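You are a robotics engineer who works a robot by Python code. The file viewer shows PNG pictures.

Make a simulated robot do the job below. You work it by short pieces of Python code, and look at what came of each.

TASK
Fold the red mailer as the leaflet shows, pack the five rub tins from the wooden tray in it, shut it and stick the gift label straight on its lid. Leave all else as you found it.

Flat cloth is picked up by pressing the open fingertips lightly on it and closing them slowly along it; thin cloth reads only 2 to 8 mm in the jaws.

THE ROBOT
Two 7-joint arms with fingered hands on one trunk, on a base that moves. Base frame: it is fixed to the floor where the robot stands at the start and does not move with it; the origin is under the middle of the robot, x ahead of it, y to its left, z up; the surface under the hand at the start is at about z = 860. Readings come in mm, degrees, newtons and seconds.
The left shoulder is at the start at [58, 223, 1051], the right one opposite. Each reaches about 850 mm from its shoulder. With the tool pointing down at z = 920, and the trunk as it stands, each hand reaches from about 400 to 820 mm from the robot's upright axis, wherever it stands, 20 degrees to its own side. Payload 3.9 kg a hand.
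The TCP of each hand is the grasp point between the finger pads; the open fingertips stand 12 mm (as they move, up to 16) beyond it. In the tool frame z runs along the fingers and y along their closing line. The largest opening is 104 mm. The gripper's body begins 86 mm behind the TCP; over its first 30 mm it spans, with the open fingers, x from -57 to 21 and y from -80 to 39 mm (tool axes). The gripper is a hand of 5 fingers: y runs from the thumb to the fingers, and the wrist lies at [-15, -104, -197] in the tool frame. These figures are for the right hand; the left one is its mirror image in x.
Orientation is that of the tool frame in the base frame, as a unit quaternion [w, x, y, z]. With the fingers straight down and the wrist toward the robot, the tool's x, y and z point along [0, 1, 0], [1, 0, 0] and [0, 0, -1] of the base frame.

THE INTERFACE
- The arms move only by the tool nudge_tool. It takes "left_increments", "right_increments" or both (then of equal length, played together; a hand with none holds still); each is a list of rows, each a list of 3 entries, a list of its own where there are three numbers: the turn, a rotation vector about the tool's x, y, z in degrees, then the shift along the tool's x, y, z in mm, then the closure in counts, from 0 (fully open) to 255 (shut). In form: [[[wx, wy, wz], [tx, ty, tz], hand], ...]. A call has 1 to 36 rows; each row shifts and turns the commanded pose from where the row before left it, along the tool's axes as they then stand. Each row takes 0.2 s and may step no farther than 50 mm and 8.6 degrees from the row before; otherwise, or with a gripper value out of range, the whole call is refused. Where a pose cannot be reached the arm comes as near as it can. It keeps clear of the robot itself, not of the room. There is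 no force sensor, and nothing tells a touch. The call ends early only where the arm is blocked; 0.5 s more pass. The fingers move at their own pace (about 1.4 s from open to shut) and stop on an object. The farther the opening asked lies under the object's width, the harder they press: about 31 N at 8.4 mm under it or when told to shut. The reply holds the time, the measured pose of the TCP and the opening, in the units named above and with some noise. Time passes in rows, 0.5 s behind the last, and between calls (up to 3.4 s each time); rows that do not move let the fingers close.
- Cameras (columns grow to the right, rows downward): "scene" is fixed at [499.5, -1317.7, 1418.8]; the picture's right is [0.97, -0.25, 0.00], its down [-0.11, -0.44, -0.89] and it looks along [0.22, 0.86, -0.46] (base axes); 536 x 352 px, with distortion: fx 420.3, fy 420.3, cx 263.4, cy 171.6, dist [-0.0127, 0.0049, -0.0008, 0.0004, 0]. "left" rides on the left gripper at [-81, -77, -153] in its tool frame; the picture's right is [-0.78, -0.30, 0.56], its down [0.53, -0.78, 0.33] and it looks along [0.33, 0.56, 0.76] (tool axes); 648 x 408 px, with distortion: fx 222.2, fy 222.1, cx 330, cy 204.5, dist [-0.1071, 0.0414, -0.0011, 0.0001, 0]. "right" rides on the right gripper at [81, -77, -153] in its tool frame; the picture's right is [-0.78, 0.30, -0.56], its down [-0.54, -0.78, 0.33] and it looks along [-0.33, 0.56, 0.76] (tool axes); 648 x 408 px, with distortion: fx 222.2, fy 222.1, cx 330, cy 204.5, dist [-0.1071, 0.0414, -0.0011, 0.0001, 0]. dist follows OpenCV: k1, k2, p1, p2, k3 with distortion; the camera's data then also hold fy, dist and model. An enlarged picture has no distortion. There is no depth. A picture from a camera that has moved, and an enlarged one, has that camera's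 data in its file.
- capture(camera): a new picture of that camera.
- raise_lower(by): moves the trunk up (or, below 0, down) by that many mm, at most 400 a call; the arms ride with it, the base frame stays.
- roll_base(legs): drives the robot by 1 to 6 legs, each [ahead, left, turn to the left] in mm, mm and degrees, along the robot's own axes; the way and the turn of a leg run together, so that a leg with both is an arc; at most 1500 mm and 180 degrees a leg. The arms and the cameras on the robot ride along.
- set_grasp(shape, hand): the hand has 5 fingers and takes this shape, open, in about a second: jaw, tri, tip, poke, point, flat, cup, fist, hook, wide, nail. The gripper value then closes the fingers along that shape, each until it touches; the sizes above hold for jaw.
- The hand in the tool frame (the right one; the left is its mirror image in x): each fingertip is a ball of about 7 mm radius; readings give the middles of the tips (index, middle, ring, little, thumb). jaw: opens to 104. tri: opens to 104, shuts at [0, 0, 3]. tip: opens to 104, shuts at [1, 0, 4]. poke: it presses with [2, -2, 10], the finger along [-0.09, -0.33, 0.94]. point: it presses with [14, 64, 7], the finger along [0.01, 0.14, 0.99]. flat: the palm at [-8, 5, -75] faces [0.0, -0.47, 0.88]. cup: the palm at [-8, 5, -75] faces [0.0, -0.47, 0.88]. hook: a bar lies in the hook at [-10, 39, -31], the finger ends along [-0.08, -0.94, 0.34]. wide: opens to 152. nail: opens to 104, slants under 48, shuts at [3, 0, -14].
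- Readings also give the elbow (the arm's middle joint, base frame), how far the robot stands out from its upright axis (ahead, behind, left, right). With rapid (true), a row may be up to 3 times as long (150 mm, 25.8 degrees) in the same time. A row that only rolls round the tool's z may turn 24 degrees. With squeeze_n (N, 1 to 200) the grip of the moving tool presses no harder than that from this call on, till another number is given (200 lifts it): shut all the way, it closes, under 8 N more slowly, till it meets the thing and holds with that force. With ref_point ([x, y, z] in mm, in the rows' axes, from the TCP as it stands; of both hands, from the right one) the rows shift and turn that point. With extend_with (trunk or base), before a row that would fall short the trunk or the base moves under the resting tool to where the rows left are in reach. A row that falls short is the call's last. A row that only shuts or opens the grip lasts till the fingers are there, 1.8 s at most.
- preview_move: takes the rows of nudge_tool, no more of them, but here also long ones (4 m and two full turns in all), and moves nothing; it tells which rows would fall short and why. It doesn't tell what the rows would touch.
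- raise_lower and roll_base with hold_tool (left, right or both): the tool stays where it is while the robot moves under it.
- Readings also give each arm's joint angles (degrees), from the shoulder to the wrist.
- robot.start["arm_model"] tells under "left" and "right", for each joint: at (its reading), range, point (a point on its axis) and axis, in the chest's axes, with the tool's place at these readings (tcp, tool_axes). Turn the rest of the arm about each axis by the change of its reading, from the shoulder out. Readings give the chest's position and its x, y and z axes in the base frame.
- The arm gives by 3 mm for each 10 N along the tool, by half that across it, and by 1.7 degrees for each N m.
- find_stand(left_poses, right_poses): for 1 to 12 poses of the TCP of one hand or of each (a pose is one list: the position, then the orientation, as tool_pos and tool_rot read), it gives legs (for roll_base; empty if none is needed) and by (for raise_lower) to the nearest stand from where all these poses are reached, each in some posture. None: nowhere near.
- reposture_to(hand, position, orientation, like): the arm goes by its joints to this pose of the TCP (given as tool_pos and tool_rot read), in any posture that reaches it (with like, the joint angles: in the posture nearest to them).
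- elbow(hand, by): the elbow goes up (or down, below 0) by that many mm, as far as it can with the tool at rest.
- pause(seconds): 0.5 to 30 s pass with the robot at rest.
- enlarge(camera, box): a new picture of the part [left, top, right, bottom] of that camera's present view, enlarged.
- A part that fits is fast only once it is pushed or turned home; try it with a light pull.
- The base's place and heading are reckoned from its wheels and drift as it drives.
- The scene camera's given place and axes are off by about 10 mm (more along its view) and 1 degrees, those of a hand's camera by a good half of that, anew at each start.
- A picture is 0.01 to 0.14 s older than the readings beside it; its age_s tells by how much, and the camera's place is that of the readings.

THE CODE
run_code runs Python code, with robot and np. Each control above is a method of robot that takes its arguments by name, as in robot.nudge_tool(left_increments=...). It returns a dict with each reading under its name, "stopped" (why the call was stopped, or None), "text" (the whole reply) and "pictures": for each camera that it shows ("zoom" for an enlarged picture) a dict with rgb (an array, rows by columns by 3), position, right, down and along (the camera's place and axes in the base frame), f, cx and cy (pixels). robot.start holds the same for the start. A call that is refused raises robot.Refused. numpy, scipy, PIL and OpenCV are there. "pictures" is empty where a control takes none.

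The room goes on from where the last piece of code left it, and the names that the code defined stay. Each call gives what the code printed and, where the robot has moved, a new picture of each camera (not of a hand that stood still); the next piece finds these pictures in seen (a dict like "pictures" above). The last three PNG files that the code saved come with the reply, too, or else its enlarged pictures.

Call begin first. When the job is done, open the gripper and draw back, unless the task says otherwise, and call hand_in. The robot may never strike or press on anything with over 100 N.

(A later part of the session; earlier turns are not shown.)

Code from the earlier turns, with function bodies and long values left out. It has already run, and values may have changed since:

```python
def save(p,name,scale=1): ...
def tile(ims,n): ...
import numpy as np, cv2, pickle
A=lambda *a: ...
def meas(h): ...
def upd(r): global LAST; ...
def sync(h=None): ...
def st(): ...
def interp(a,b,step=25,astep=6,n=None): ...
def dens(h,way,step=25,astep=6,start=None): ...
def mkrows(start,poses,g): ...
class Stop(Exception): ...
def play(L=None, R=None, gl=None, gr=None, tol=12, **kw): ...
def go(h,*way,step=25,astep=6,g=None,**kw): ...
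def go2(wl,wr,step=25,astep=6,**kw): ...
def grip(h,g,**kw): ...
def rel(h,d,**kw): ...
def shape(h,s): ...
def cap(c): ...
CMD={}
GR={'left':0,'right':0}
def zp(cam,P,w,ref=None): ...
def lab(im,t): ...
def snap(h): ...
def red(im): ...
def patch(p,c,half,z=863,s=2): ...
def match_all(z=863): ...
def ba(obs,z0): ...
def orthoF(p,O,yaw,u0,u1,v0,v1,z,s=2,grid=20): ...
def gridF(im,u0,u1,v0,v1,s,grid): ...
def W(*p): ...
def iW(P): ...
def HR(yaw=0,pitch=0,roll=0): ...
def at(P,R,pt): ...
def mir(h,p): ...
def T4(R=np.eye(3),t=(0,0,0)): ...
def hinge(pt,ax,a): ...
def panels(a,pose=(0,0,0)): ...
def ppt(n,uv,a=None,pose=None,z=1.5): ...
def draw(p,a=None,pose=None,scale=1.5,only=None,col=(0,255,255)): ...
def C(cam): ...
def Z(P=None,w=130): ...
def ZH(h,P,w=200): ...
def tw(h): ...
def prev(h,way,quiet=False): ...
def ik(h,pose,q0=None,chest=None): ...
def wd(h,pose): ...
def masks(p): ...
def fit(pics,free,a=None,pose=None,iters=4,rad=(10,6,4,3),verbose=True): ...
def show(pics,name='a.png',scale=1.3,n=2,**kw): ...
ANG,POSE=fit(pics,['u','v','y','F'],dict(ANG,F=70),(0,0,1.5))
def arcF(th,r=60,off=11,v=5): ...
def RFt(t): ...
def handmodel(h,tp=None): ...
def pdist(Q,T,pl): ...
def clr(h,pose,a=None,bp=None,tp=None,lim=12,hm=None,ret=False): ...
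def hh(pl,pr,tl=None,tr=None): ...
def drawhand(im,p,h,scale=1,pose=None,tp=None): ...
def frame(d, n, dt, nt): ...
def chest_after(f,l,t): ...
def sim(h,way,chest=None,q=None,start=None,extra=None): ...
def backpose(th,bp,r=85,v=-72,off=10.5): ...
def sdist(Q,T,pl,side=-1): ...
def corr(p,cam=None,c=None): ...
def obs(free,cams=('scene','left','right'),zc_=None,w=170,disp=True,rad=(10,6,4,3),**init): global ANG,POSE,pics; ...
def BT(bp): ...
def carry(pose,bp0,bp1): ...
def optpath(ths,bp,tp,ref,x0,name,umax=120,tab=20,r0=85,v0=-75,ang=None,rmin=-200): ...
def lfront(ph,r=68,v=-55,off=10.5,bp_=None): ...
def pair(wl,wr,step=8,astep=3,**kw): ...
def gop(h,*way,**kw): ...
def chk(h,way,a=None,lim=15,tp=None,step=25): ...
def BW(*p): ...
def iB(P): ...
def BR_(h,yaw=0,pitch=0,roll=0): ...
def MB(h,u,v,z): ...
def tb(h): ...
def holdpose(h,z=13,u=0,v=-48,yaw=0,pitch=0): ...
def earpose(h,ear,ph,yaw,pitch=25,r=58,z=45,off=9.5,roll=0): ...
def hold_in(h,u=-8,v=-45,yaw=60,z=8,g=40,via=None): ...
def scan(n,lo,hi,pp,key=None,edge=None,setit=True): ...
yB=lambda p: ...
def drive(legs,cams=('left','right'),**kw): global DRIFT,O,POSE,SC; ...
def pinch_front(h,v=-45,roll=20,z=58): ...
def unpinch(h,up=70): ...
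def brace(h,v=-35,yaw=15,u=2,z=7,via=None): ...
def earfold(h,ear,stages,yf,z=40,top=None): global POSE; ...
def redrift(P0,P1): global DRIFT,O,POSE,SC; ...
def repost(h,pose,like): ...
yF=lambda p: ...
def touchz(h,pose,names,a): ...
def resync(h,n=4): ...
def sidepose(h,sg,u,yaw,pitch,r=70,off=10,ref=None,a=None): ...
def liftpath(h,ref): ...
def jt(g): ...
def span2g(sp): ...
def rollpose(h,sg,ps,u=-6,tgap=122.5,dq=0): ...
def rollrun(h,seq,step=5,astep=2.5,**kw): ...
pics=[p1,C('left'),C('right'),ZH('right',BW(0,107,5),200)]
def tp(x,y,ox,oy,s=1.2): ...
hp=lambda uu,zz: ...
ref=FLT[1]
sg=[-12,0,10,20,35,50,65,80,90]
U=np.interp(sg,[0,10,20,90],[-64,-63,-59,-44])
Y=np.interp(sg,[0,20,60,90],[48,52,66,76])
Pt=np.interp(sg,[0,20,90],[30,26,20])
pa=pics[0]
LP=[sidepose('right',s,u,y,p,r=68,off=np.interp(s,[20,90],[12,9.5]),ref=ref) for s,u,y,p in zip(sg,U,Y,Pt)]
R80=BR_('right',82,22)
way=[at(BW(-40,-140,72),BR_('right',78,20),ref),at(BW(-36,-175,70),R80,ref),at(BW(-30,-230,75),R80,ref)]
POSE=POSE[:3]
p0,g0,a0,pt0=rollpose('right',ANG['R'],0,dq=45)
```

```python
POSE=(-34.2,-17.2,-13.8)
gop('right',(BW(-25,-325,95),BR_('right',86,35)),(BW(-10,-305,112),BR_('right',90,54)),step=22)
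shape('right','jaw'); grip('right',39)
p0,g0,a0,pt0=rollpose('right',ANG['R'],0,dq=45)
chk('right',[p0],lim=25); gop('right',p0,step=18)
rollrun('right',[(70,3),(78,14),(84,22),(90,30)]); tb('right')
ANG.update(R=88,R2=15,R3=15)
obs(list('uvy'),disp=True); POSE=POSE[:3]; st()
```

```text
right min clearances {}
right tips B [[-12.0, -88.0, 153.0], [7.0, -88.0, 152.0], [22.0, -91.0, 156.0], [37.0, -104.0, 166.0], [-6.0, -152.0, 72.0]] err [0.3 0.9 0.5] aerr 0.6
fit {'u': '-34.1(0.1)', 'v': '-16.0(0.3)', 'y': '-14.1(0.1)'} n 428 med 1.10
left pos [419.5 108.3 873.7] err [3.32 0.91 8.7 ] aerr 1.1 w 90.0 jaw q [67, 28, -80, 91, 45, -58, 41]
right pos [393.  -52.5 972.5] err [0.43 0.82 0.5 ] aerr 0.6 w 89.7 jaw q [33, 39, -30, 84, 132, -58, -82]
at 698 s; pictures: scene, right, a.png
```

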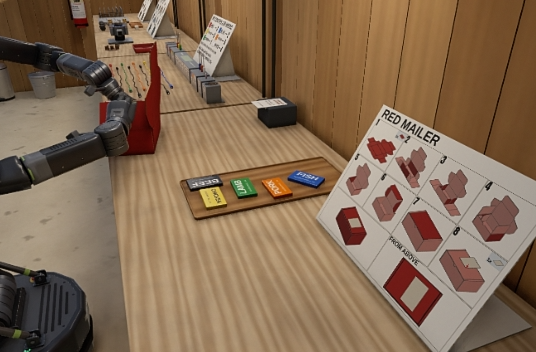

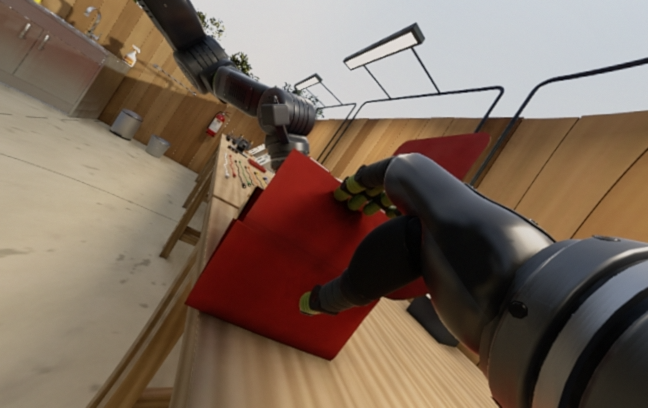

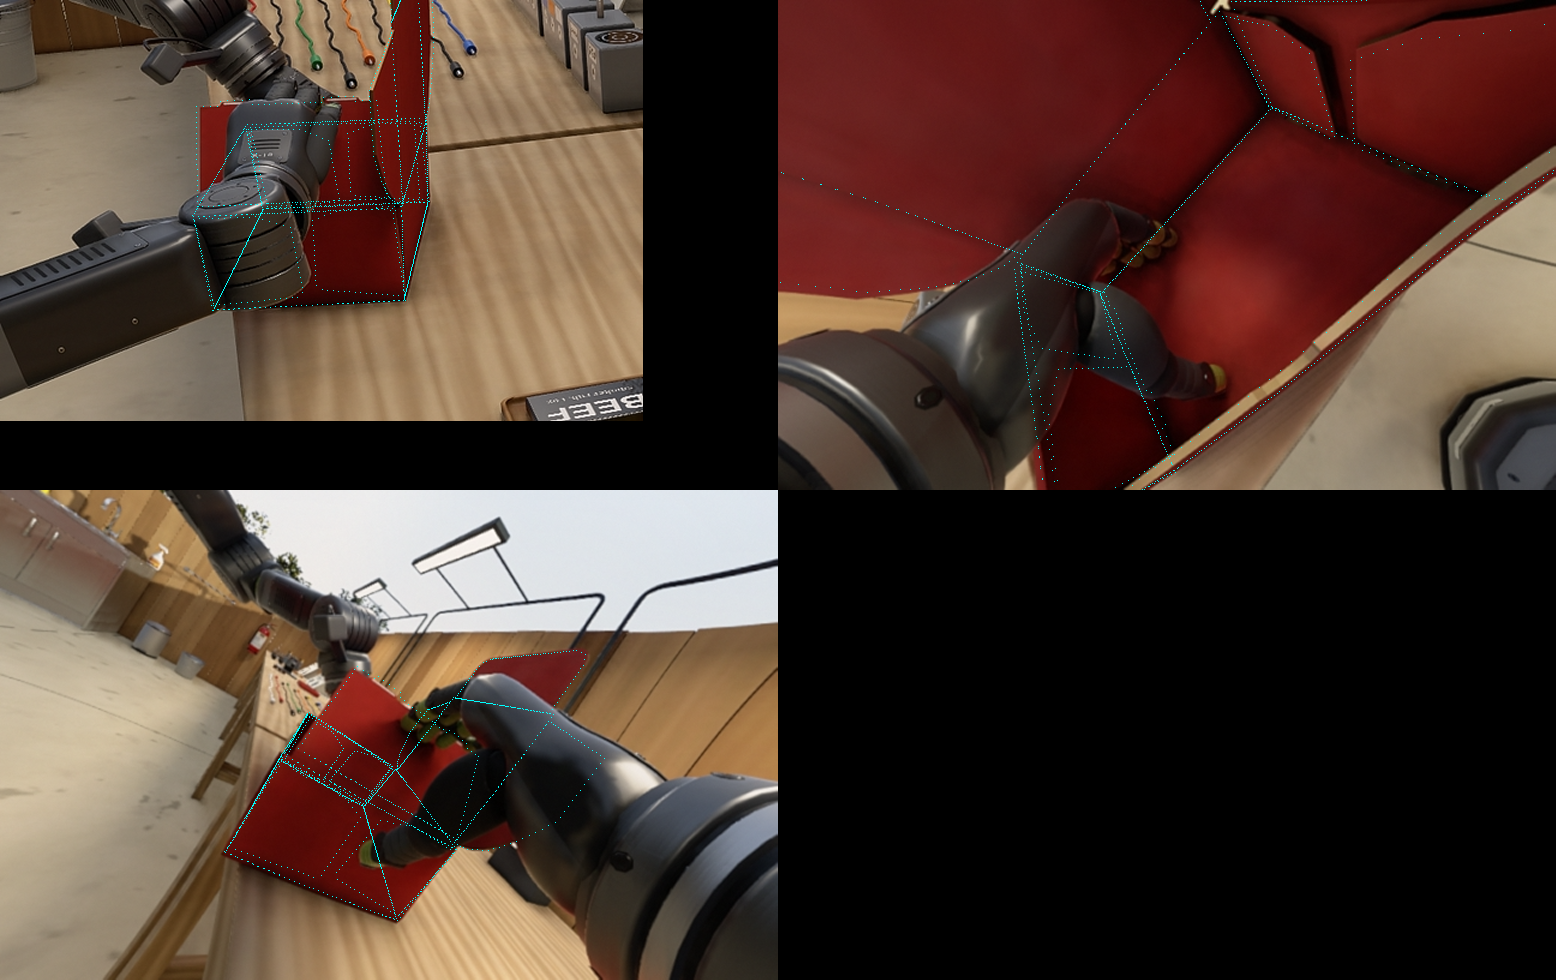

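```python
POSE=(-34.2,-17.0,-13.9)
for s in [(90,45),(90,60),(90,75),(90,90),(90,105),(90,120),(90,135)]:
    p,g,a,pt=rollpose('right',*s)
    c=clr('left',meas('left'),a,ret=True)
    print(s,g,round(pt),{k:(round(v[0]),v[1]) for k,v in c.items() if k in('R3',)})
rollrun('right',[(90,45),(90,60),(90,75),(90,90)]); tb('right')
ANG.update(R=90,R2=45,R3=45)
obs(list('uvy'),disp=True); POSE=POSE[:3]; st()
```

```text
(90, 45) 39 52 {'R3': (35, 'camera')}
(90, 60) 37 53 {'R3': (41, 'camera')}
(90, 75) 47 43 {'R3': (49, 'palm')}
(90, 90) 61 34 {'R3': (37, 'palm')}
(90, 105) 79 25 {'R3': (37, 'index1')}
(90, 120) 104 16 {'R3': (43, 'index2')}
(90, 135) 131 11 {'R3': (56, 'index2')}
right tips B [[-11.0, -50.0, 98.0], [6.0, -49.0, 99.0], [22.0, -54.0, 101.0], [38.0, -58.0, 112.0], [-5.0, -123.0, 51.0]] err [ 1.1 -1.1  0.7] aerr 0.5
fit {'u': '-34.1(0.1)', 'v': '-17.9(0.2)', 'y': '-14.0(0.1)'} n 428 med 0.83
left pos [419.6 108.5 873.6] err [3.42 1.11 8.6 ] aerr 1.2 w 89.9 jaw q [68, 28, -80, 91, 45, -58, 41]
right pos [398.  -17.9 936.2] err [ 0.96 -1.28  0.74] aerr 0.5 w 72.5 jaw q [44, 40, -46, 86, 114, -51, -65]
at 702 s; pictures: scene, right, a.png
```

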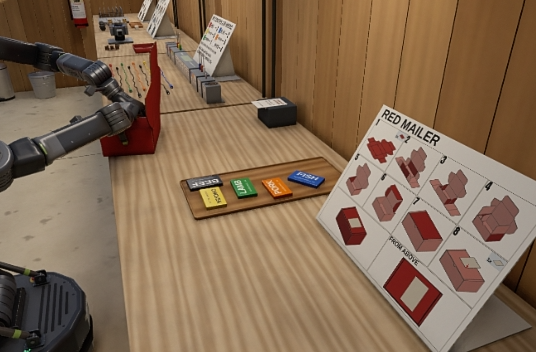

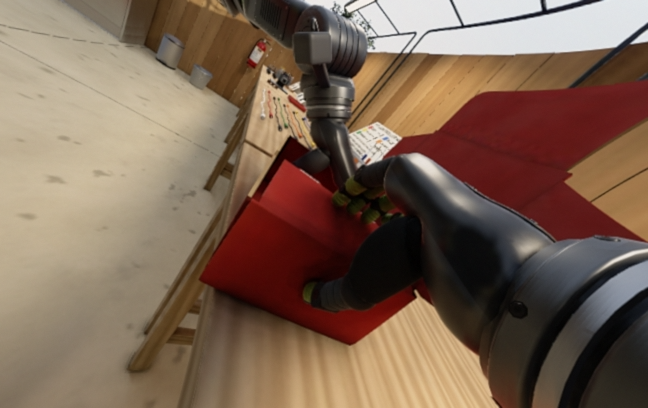

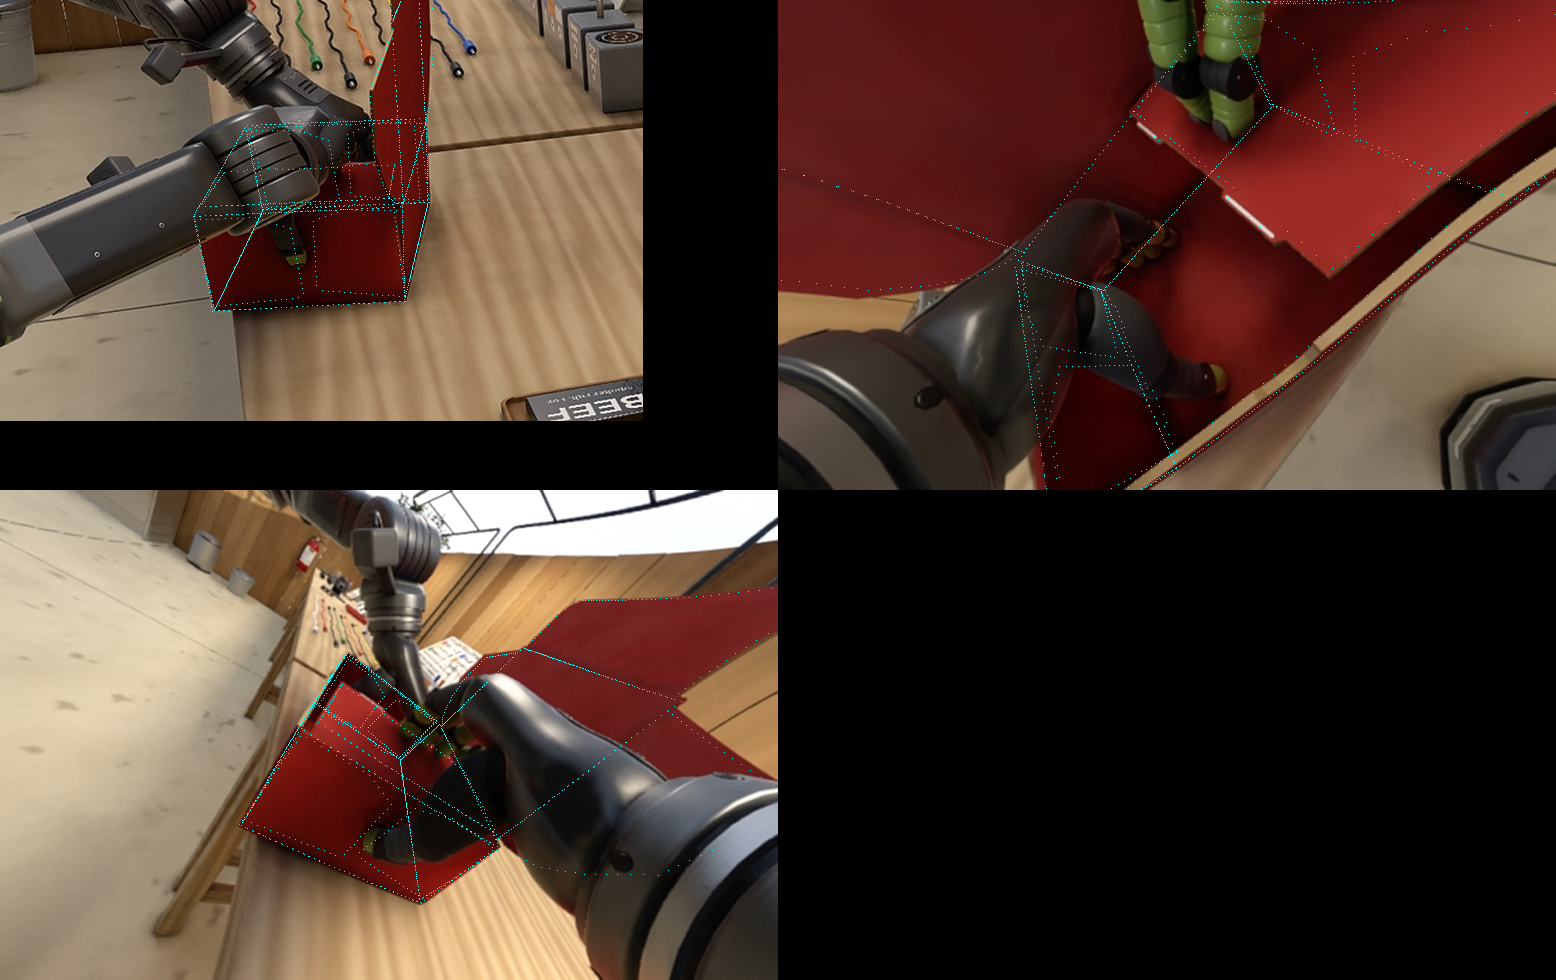

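```python
rollrun('right',[(90,105),(90,120),(90,135)]); tb('right')
rollrun('right',[(90,150),(90,162)]); tb('right'); print(GR)
pics=[Z(W(POSE[0],POSE[1],40),170),C('left'),C('right'),ZH('left',BW(0,-107,5),200)]
save(tile([p['rgb'] for p in pics],2),'a.png',1.2)
```

```text
right tips B [[-12.0, -57.0, 55.0], [5.0, -57.0, 56.0], [22.0, -60.0, 59.0], [38.0, -60.0, 72.0], [-6.0, -121.0, 44.0]] err [0.7 0.8 0.6] aerr 0.6
right tips B [[-11.0, -81.0, 42.0], [5.0, -80.0, 41.0], [22.0, -82.0, 44.0], [38.0, -80.0, 56.0], [-6.0, -117.0, 41.0]] err [0.6 0.5 1.8] aerr 0.3
{'left': 22, 'right': 186}
at 707 s; pictures: scene, right, a.png
```

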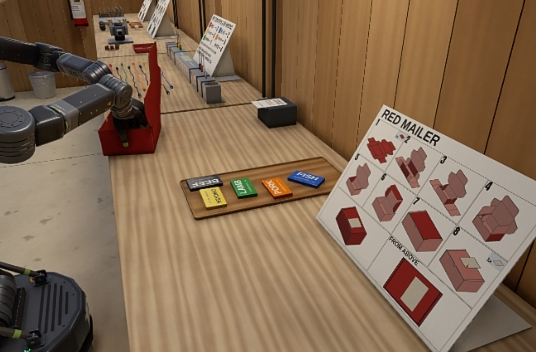

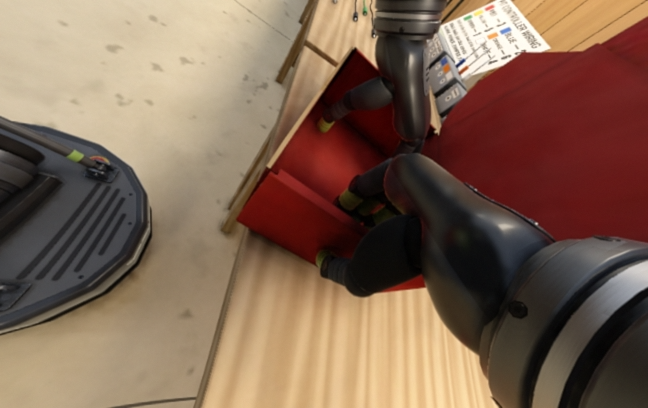

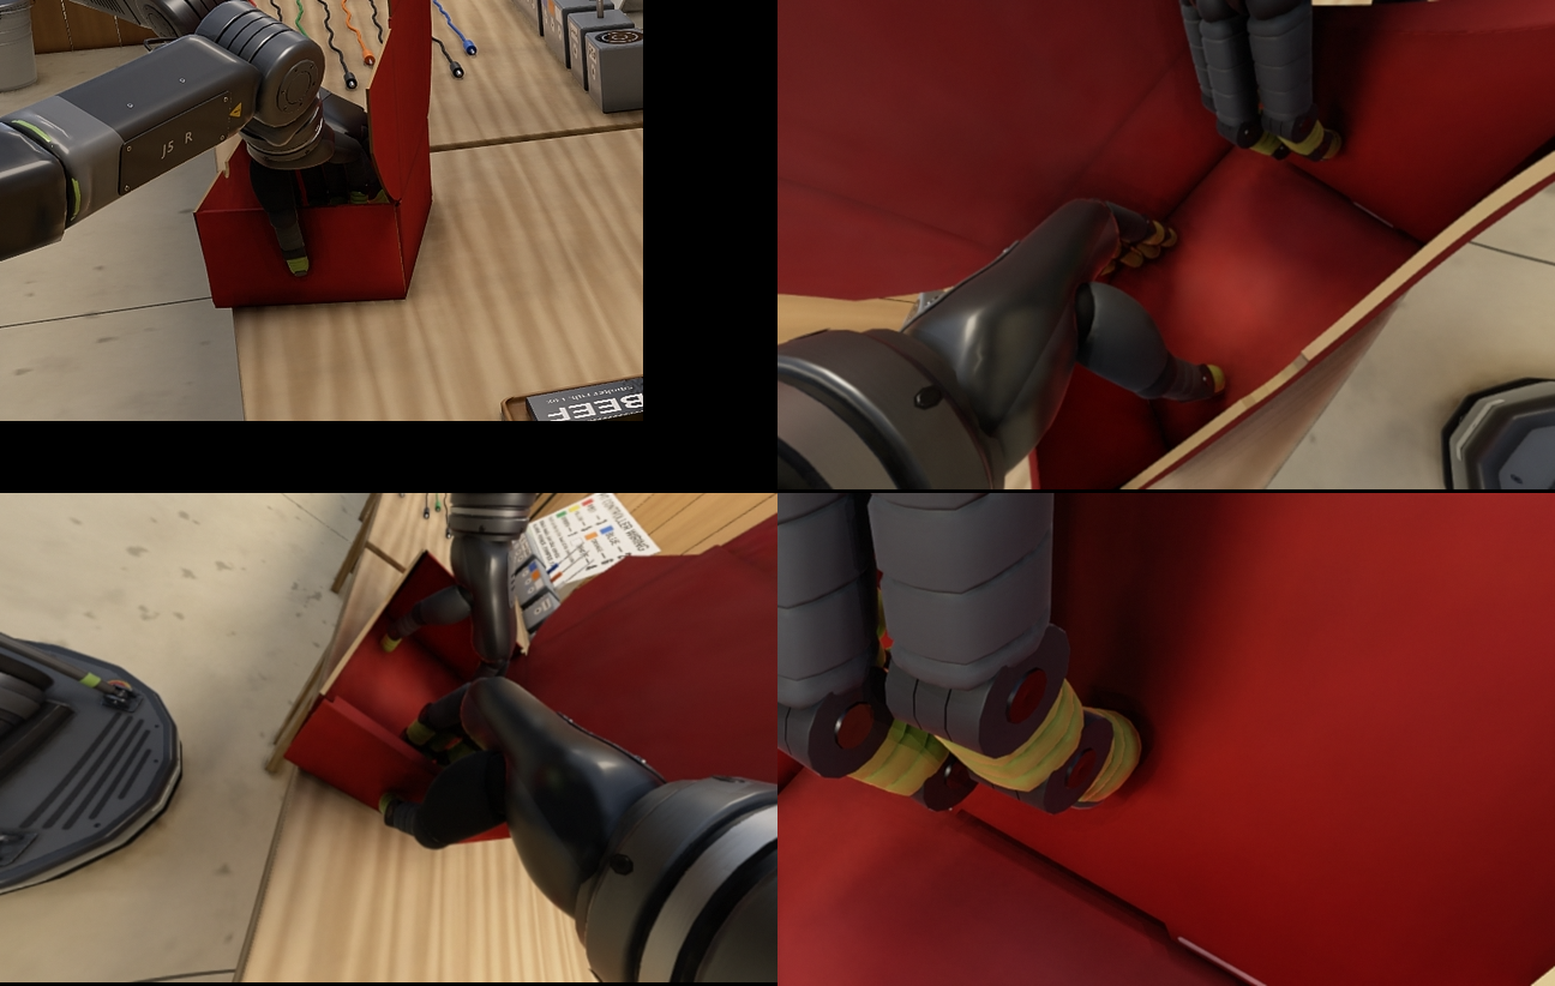

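```python
p,g,a,pt=rollpose('right',90,180)
p=(p[0]+A(0,0,6),p[1])
P=interp(CMD['right'],p,n=6); play(R=P,gr=[int(x) for x in np.linspace(192,226,6)]); tb('right')
p1=ZH('left',BW(-20,-107,5),160)
grip('right',240); tb('right'); p2=ZH('left',BW(-20,-107,5),160)
grip('right',255); tb('right'); p3=ZH('left',BW(-20,-107,5),160)
save(tile([p1['rgb'],p2['rgb'],p3['rgb'],C('left')['rgb']],2),'a.png',1.2); st()
```

```text
right tips B [[-11.0, -85.0, 42.0], [4.0, -85.0, 42.0], [21.0, -85.0, 46.0], [35.0, -86.0, 56.0], [-6.0, -116.0, 43.0]] err [-0.6  5.6  1.2] aerr 0.7
right tips B [[-11.0, -85.0, 42.0], [4.0, -85.0, 42.0], [21.0, -85.0, 45.0], [35.0, -87.0, 56.0], [-6.0, -116.0, 43.0]] err [-0.7  5.4  1.2] aerr 0.7
right tips B [[-11.0, -85.0, 42.0], [4.0, -85.0, 42.0], [21.0, -85.0, 45.0], [35.0, -87.0, 56.0], [-6.0, -116.0, 43.0]] err [-0.7  5.3  1.2] aerr 0.7
left pos [418.8 109.3 874.2] err [2.62 1.91 9.2 ] aerr 1.1 w 89.1 jaw q [68, 28, -80, 91, 45, -58, 41]
right pos [394.2 -34.1 902.9] err [-0.02  5.3   1.16] aerr 0.7 w 20.6 jaw q [64, 37, -66, 87, 88, -64, -36]
at 709 s; pictures: scene, right, a.png
```

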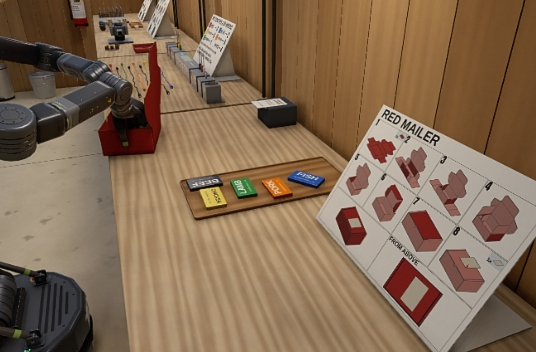

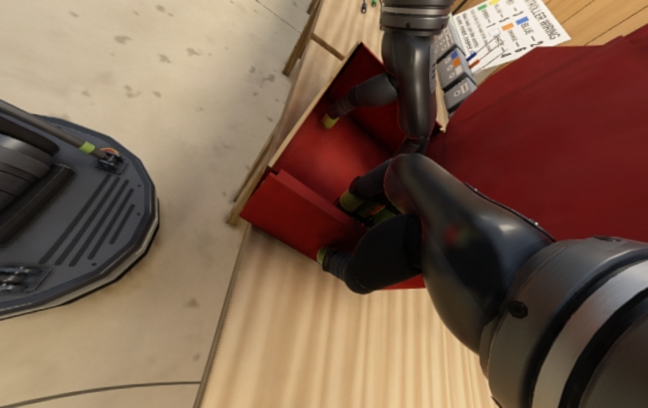

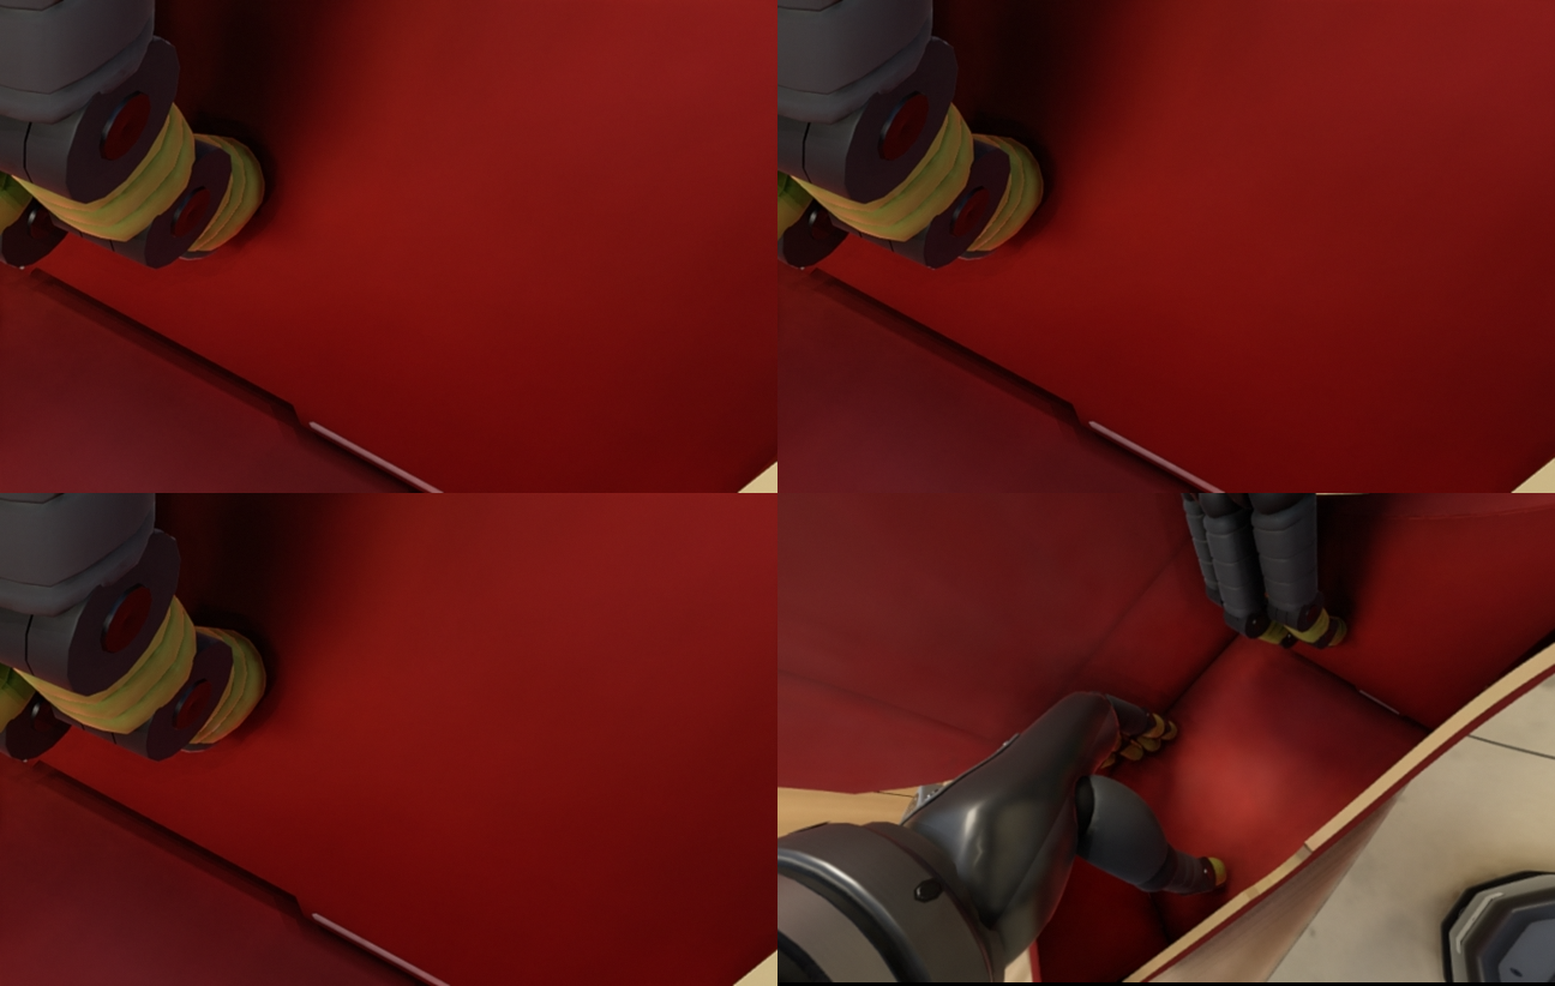

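```python
d=BW(0,5,0)-BW(0,0,0); rel('right',d,step=3); tb('right')
ANG.update(R=90,R2=83,R3=83)
obs(list('uvy')+['B','F'],disp=True); POSE=POSE[:3]
p=ZH('left',BW(-10,-90,5),260); save(p,'b.png',1.5); st()
```

```text
right tips B [[-11.0, -87.0, 42.0], [5.0, -86.0, 42.0], [20.0, -86.0, 46.0], [35.0, -86.0, 56.0], [-8.0, -116.0, 43.0]] err [-0.5  0.8  1. ] aerr 0.5
fit {'u': '-32.1(0.1)', 'v': '-15.3(0.2)', 'y': '-14.1(0.1)', 'B': '86.1(0.1)', 'F': '88.0(0.2)'} n 438 med 0.92
left pos [419.2 108.  873.2] err [3.02 0.61 8.2 ] aerr 1.1 w 89.1 jaw q [68, 28, -80, 91, 45, -58, 40]
right pos [394.5 -33.6 902.7] err [-0.37  0.84  0.96] aerr 0.5 w 19.6 jaw q [64, 36, -66, 87, 88, -64, -36]
at 713 s; pictures: scene, a.png, b.png
```

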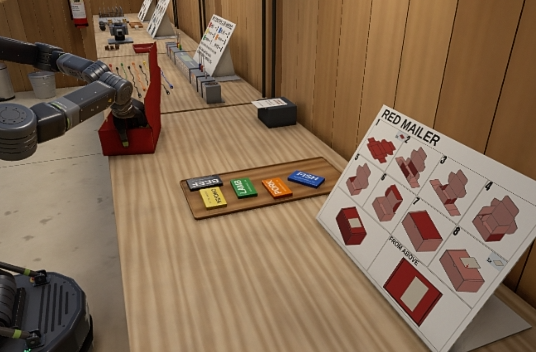

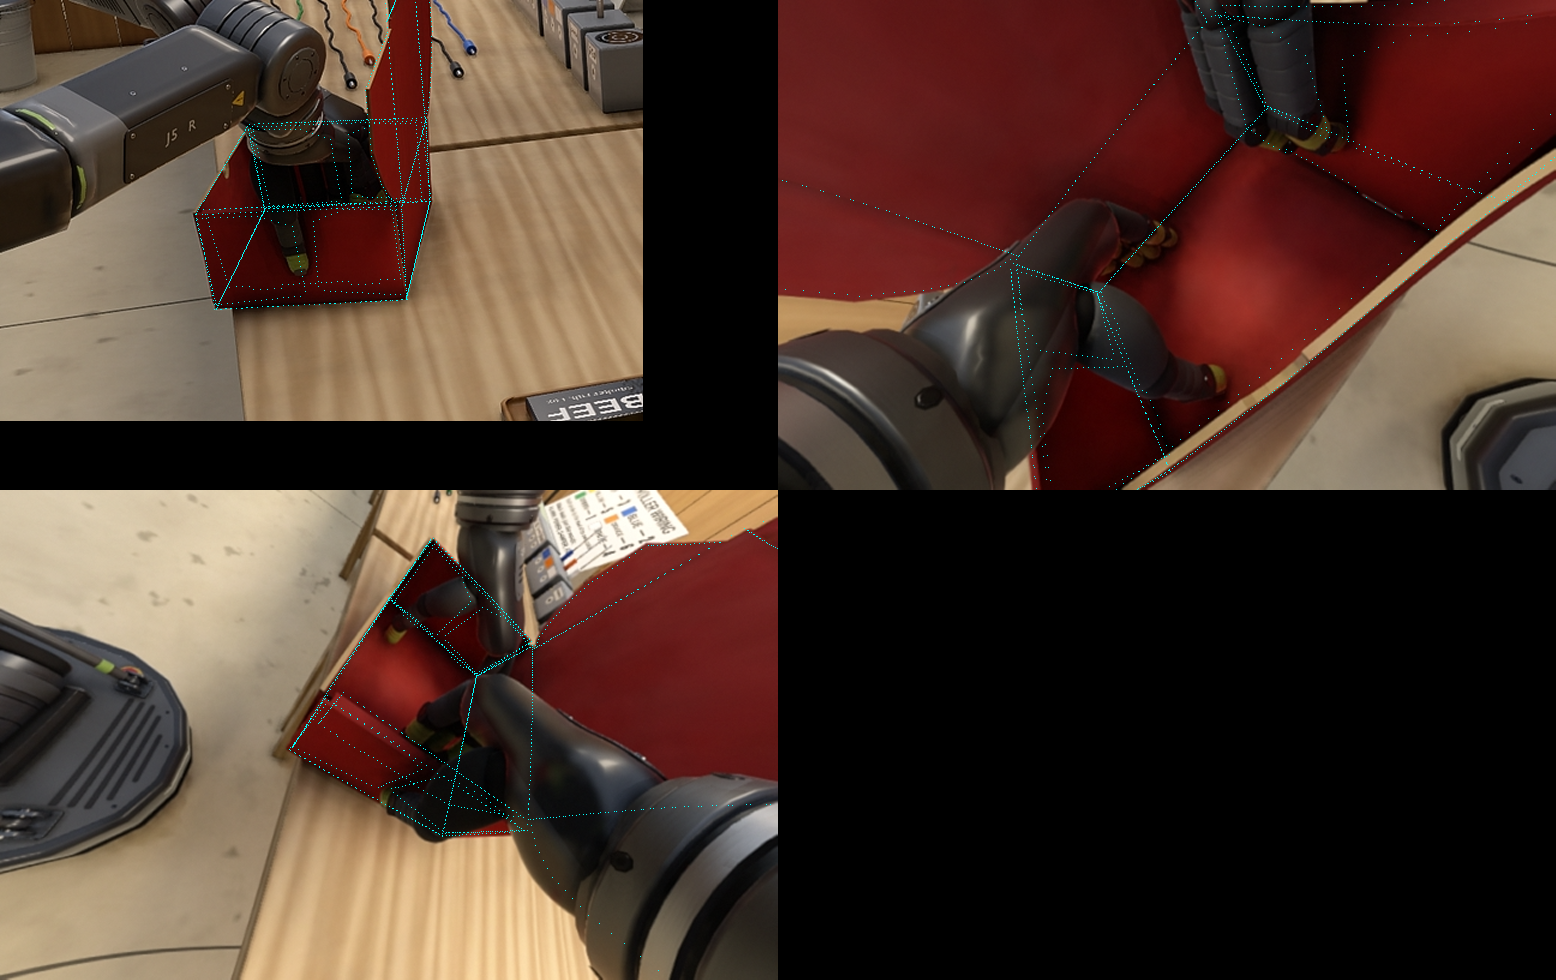

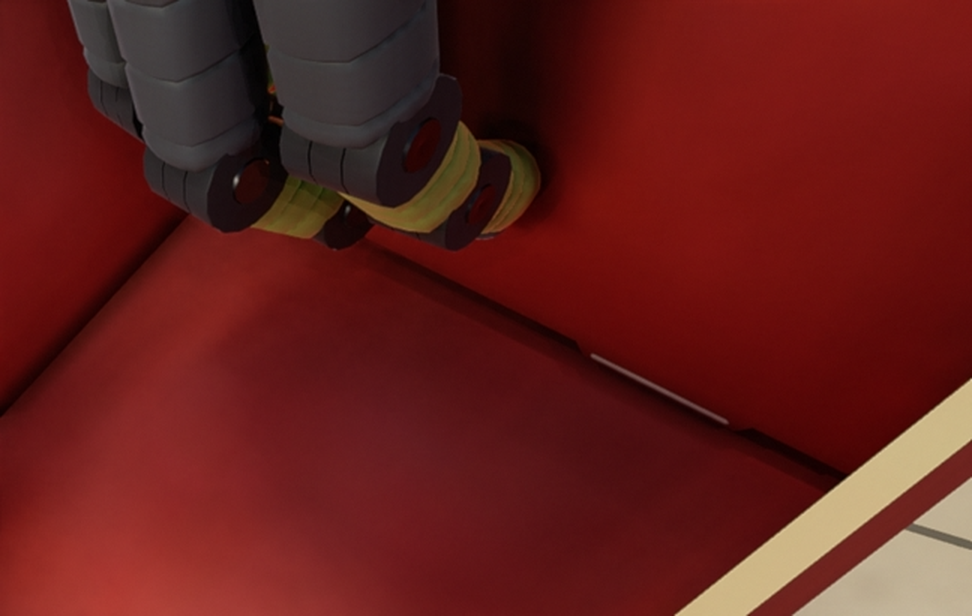

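```python
POSE=(-33.0,-15.5,-14.1)
def sq(g,z,tv=-120.5,u=-6):
    R=BR_('right',90,0); t=jt(g)[4]*A(0,1,1)
    return at(BW(u,tv,z),R,t)
def sqrun(seq,n=4,**kw):
    P=[];G=[];cur=CMD['right'];g0=GR['right']
    for g,z,tv in seq:
        p=sq(g,z,tv); P+=interp(cur,p,n=n); G+=[int(round(g0+(g-g0)*(k+1)/n)) for k in range(n)]; cur=p; g0=g
    return play(R=P,gr=G,**kw)
grip('right',215,squeeze_n=200)
sqrun([(190,42,-120.5),(165,42,-122)]); tb('right')
chk('right',[sq(165,23,-122)],lim=10,a=dict(ANG,R2=76,R3=76))
sqrun([(165,22,-122)],n=5); tb('right')
sqrun([(185,23,-120),(205,24,-119)],n=4); tb('right'); p1=ZH('left',BW(-10,-90,5),260)
sqrun([(225,25,-119),(245,25,-119)],n=4); tb('right'); p2=ZH('left',BW(-10,-90,5),260)
save(tile([p1['rgb'],p2['rgb']],2),'a.png',1.2); st()
```

```text
right tips B [[-12.0, -71.0, 39.0], [5.0, -70.0, 40.0], [22.0, -70.0, 43.0], [37.0, -66.0, 56.0], [-6.0, -121.0, 40.0]] err [ 0.4  1.2 -1.6] aerr 0.6
right min clearances {'FR': (5, 'thumb3', 0), 'R': (-1, 'thumb3', 0), 'R2': (6, 'palm', 0), 'R3': (-9, 'middle3', 0)}
right tips B [[-10.0, -70.0, 21.0], [7.0, -70.0, 22.0], [24.0, -69.0, 25.0], [39.0, -66.0, 37.0], [-4.0, -121.0, 22.0]] err [2.  1.5 0. ] aerr 0.5
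right tips B [[-10.0, -88.0, 22.0], [7.0, -86.0, 21.0], [24.0, -87.0, 24.0], [39.0, -86.0, 36.0], [-4.0, -116.0, 22.0]] err [ 2.3 -0.5 -2.9] aerr 0.5
right tips B [[-11.0, -96.0, 24.0], [6.0, -96.0, 23.0], [22.0, -96.0, 26.0], [39.0, -95.0, 38.0], [-5.0, -114.0, 25.0]] err [ 1.6  2.7 -2.7] aerr 0.4
left pos [419.8 108.3 874.2] err [3.62 0.91 9.2 ] aerr 1.2 w 88.9 jaw q [68, 28, -80, 91, 45, -58, 41]
right pos [396.7 -34.9 883.3] err [ 1.9   2.44 -2.7 ] aerr 0.4 w 10.2 jaw q [62, 36, -66, 86, 87, -62, -37]
at 725 s; pictures: scene, right, a.png
```

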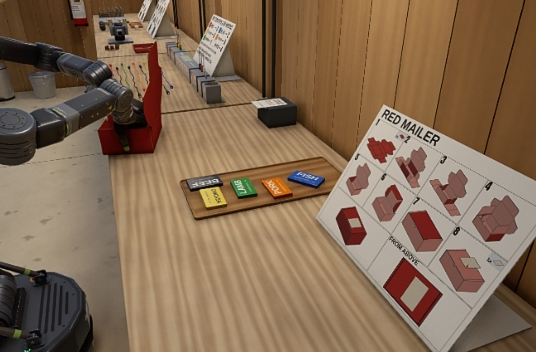

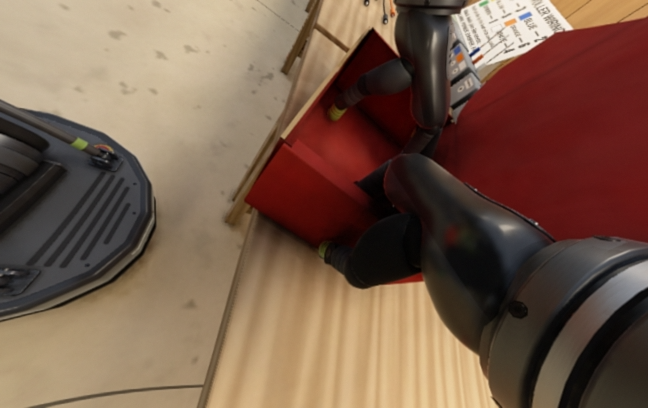

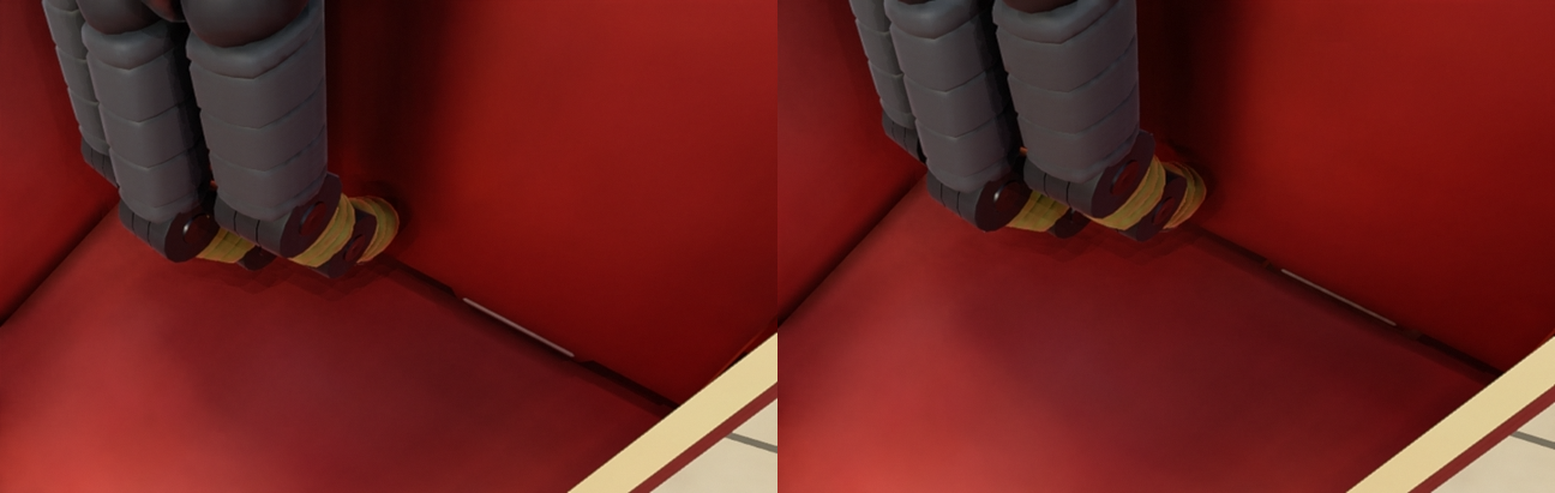

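```python
grip('right',255); rel('right',BW(0,2.5,-7)-BW(0,0,0),step=2.5); tb('right'); p1=ZH('left',BW(-40,-103,3),100)
upd(robot.pause(seconds=15))
grip('right',215); tb('right'); p2=ZH('left',BW(-40,-103,3),100)
grip('right',170); tb('right')
rel('right',(0,0,105),step=15); ANG.update(R=90,R2=90,R3=90)
p3=ZH('left',BW(-40,-103,3),100); p4=ZH('left',BW(0,-103,3),220)
save(tile([p1['rgb'],p2['rgb'],p3['rgb'],p4['rgb']],2),'b.png',1.2)
obs(list('uvy')+['B','F','lid'],disp=True); POSE=POSE[:3]; st()
```

```text
right tips B [[-8.0, -97.0, 22.0], [5.0, -97.0, 24.0], [23.0, -97.0, 27.0], [38.0, -97.0, 37.0], [-5.0, -115.0, 23.0]] err [1.5 0.5 4. ] aerr 0.8
right tips B [[-10.0, -91.0, 16.0], [7.0, -92.0, 17.0], [22.0, -90.0, 21.0], [38.0, -87.0, 33.0], [-5.0, -122.0, 17.0]] err [ 1.4  1.1 -0.9] aerr 0.5
right tips B [[-11.0, -80.0, 16.0], [7.0, -82.0, 17.0], [22.0, -80.0, 21.0], [38.0, -79.0, 32.0], [-5.0, -130.0, 17.0]] err [ 1.2  1.  -0.9] aerr 0.5
fit {'u': '-31.9(0.1)', 'v': '-9.8(0.2)', 'y': '-15.7(0.1)', 'B': '86.7(0.3)', 'F': '89.1(0.1)', 'lid': '-0.3(0.4)'} n 518 med 0.86
left pos [418.1 107.4 873.4] err [1.92 0.01 8.4 ] aerr 1.2 w 89.6 jaw q [67, 28, -80, 91, 45, -58, 41]
right pos [394.9 -33.6 982.4] err [-0.23  1.26 -1.6 ] aerr 0.5 w 34.4 jaw q [72, 38, -65, 90, 92, -70, -30]
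at 747 s; pictures: scene, right, b.png, a.png
```

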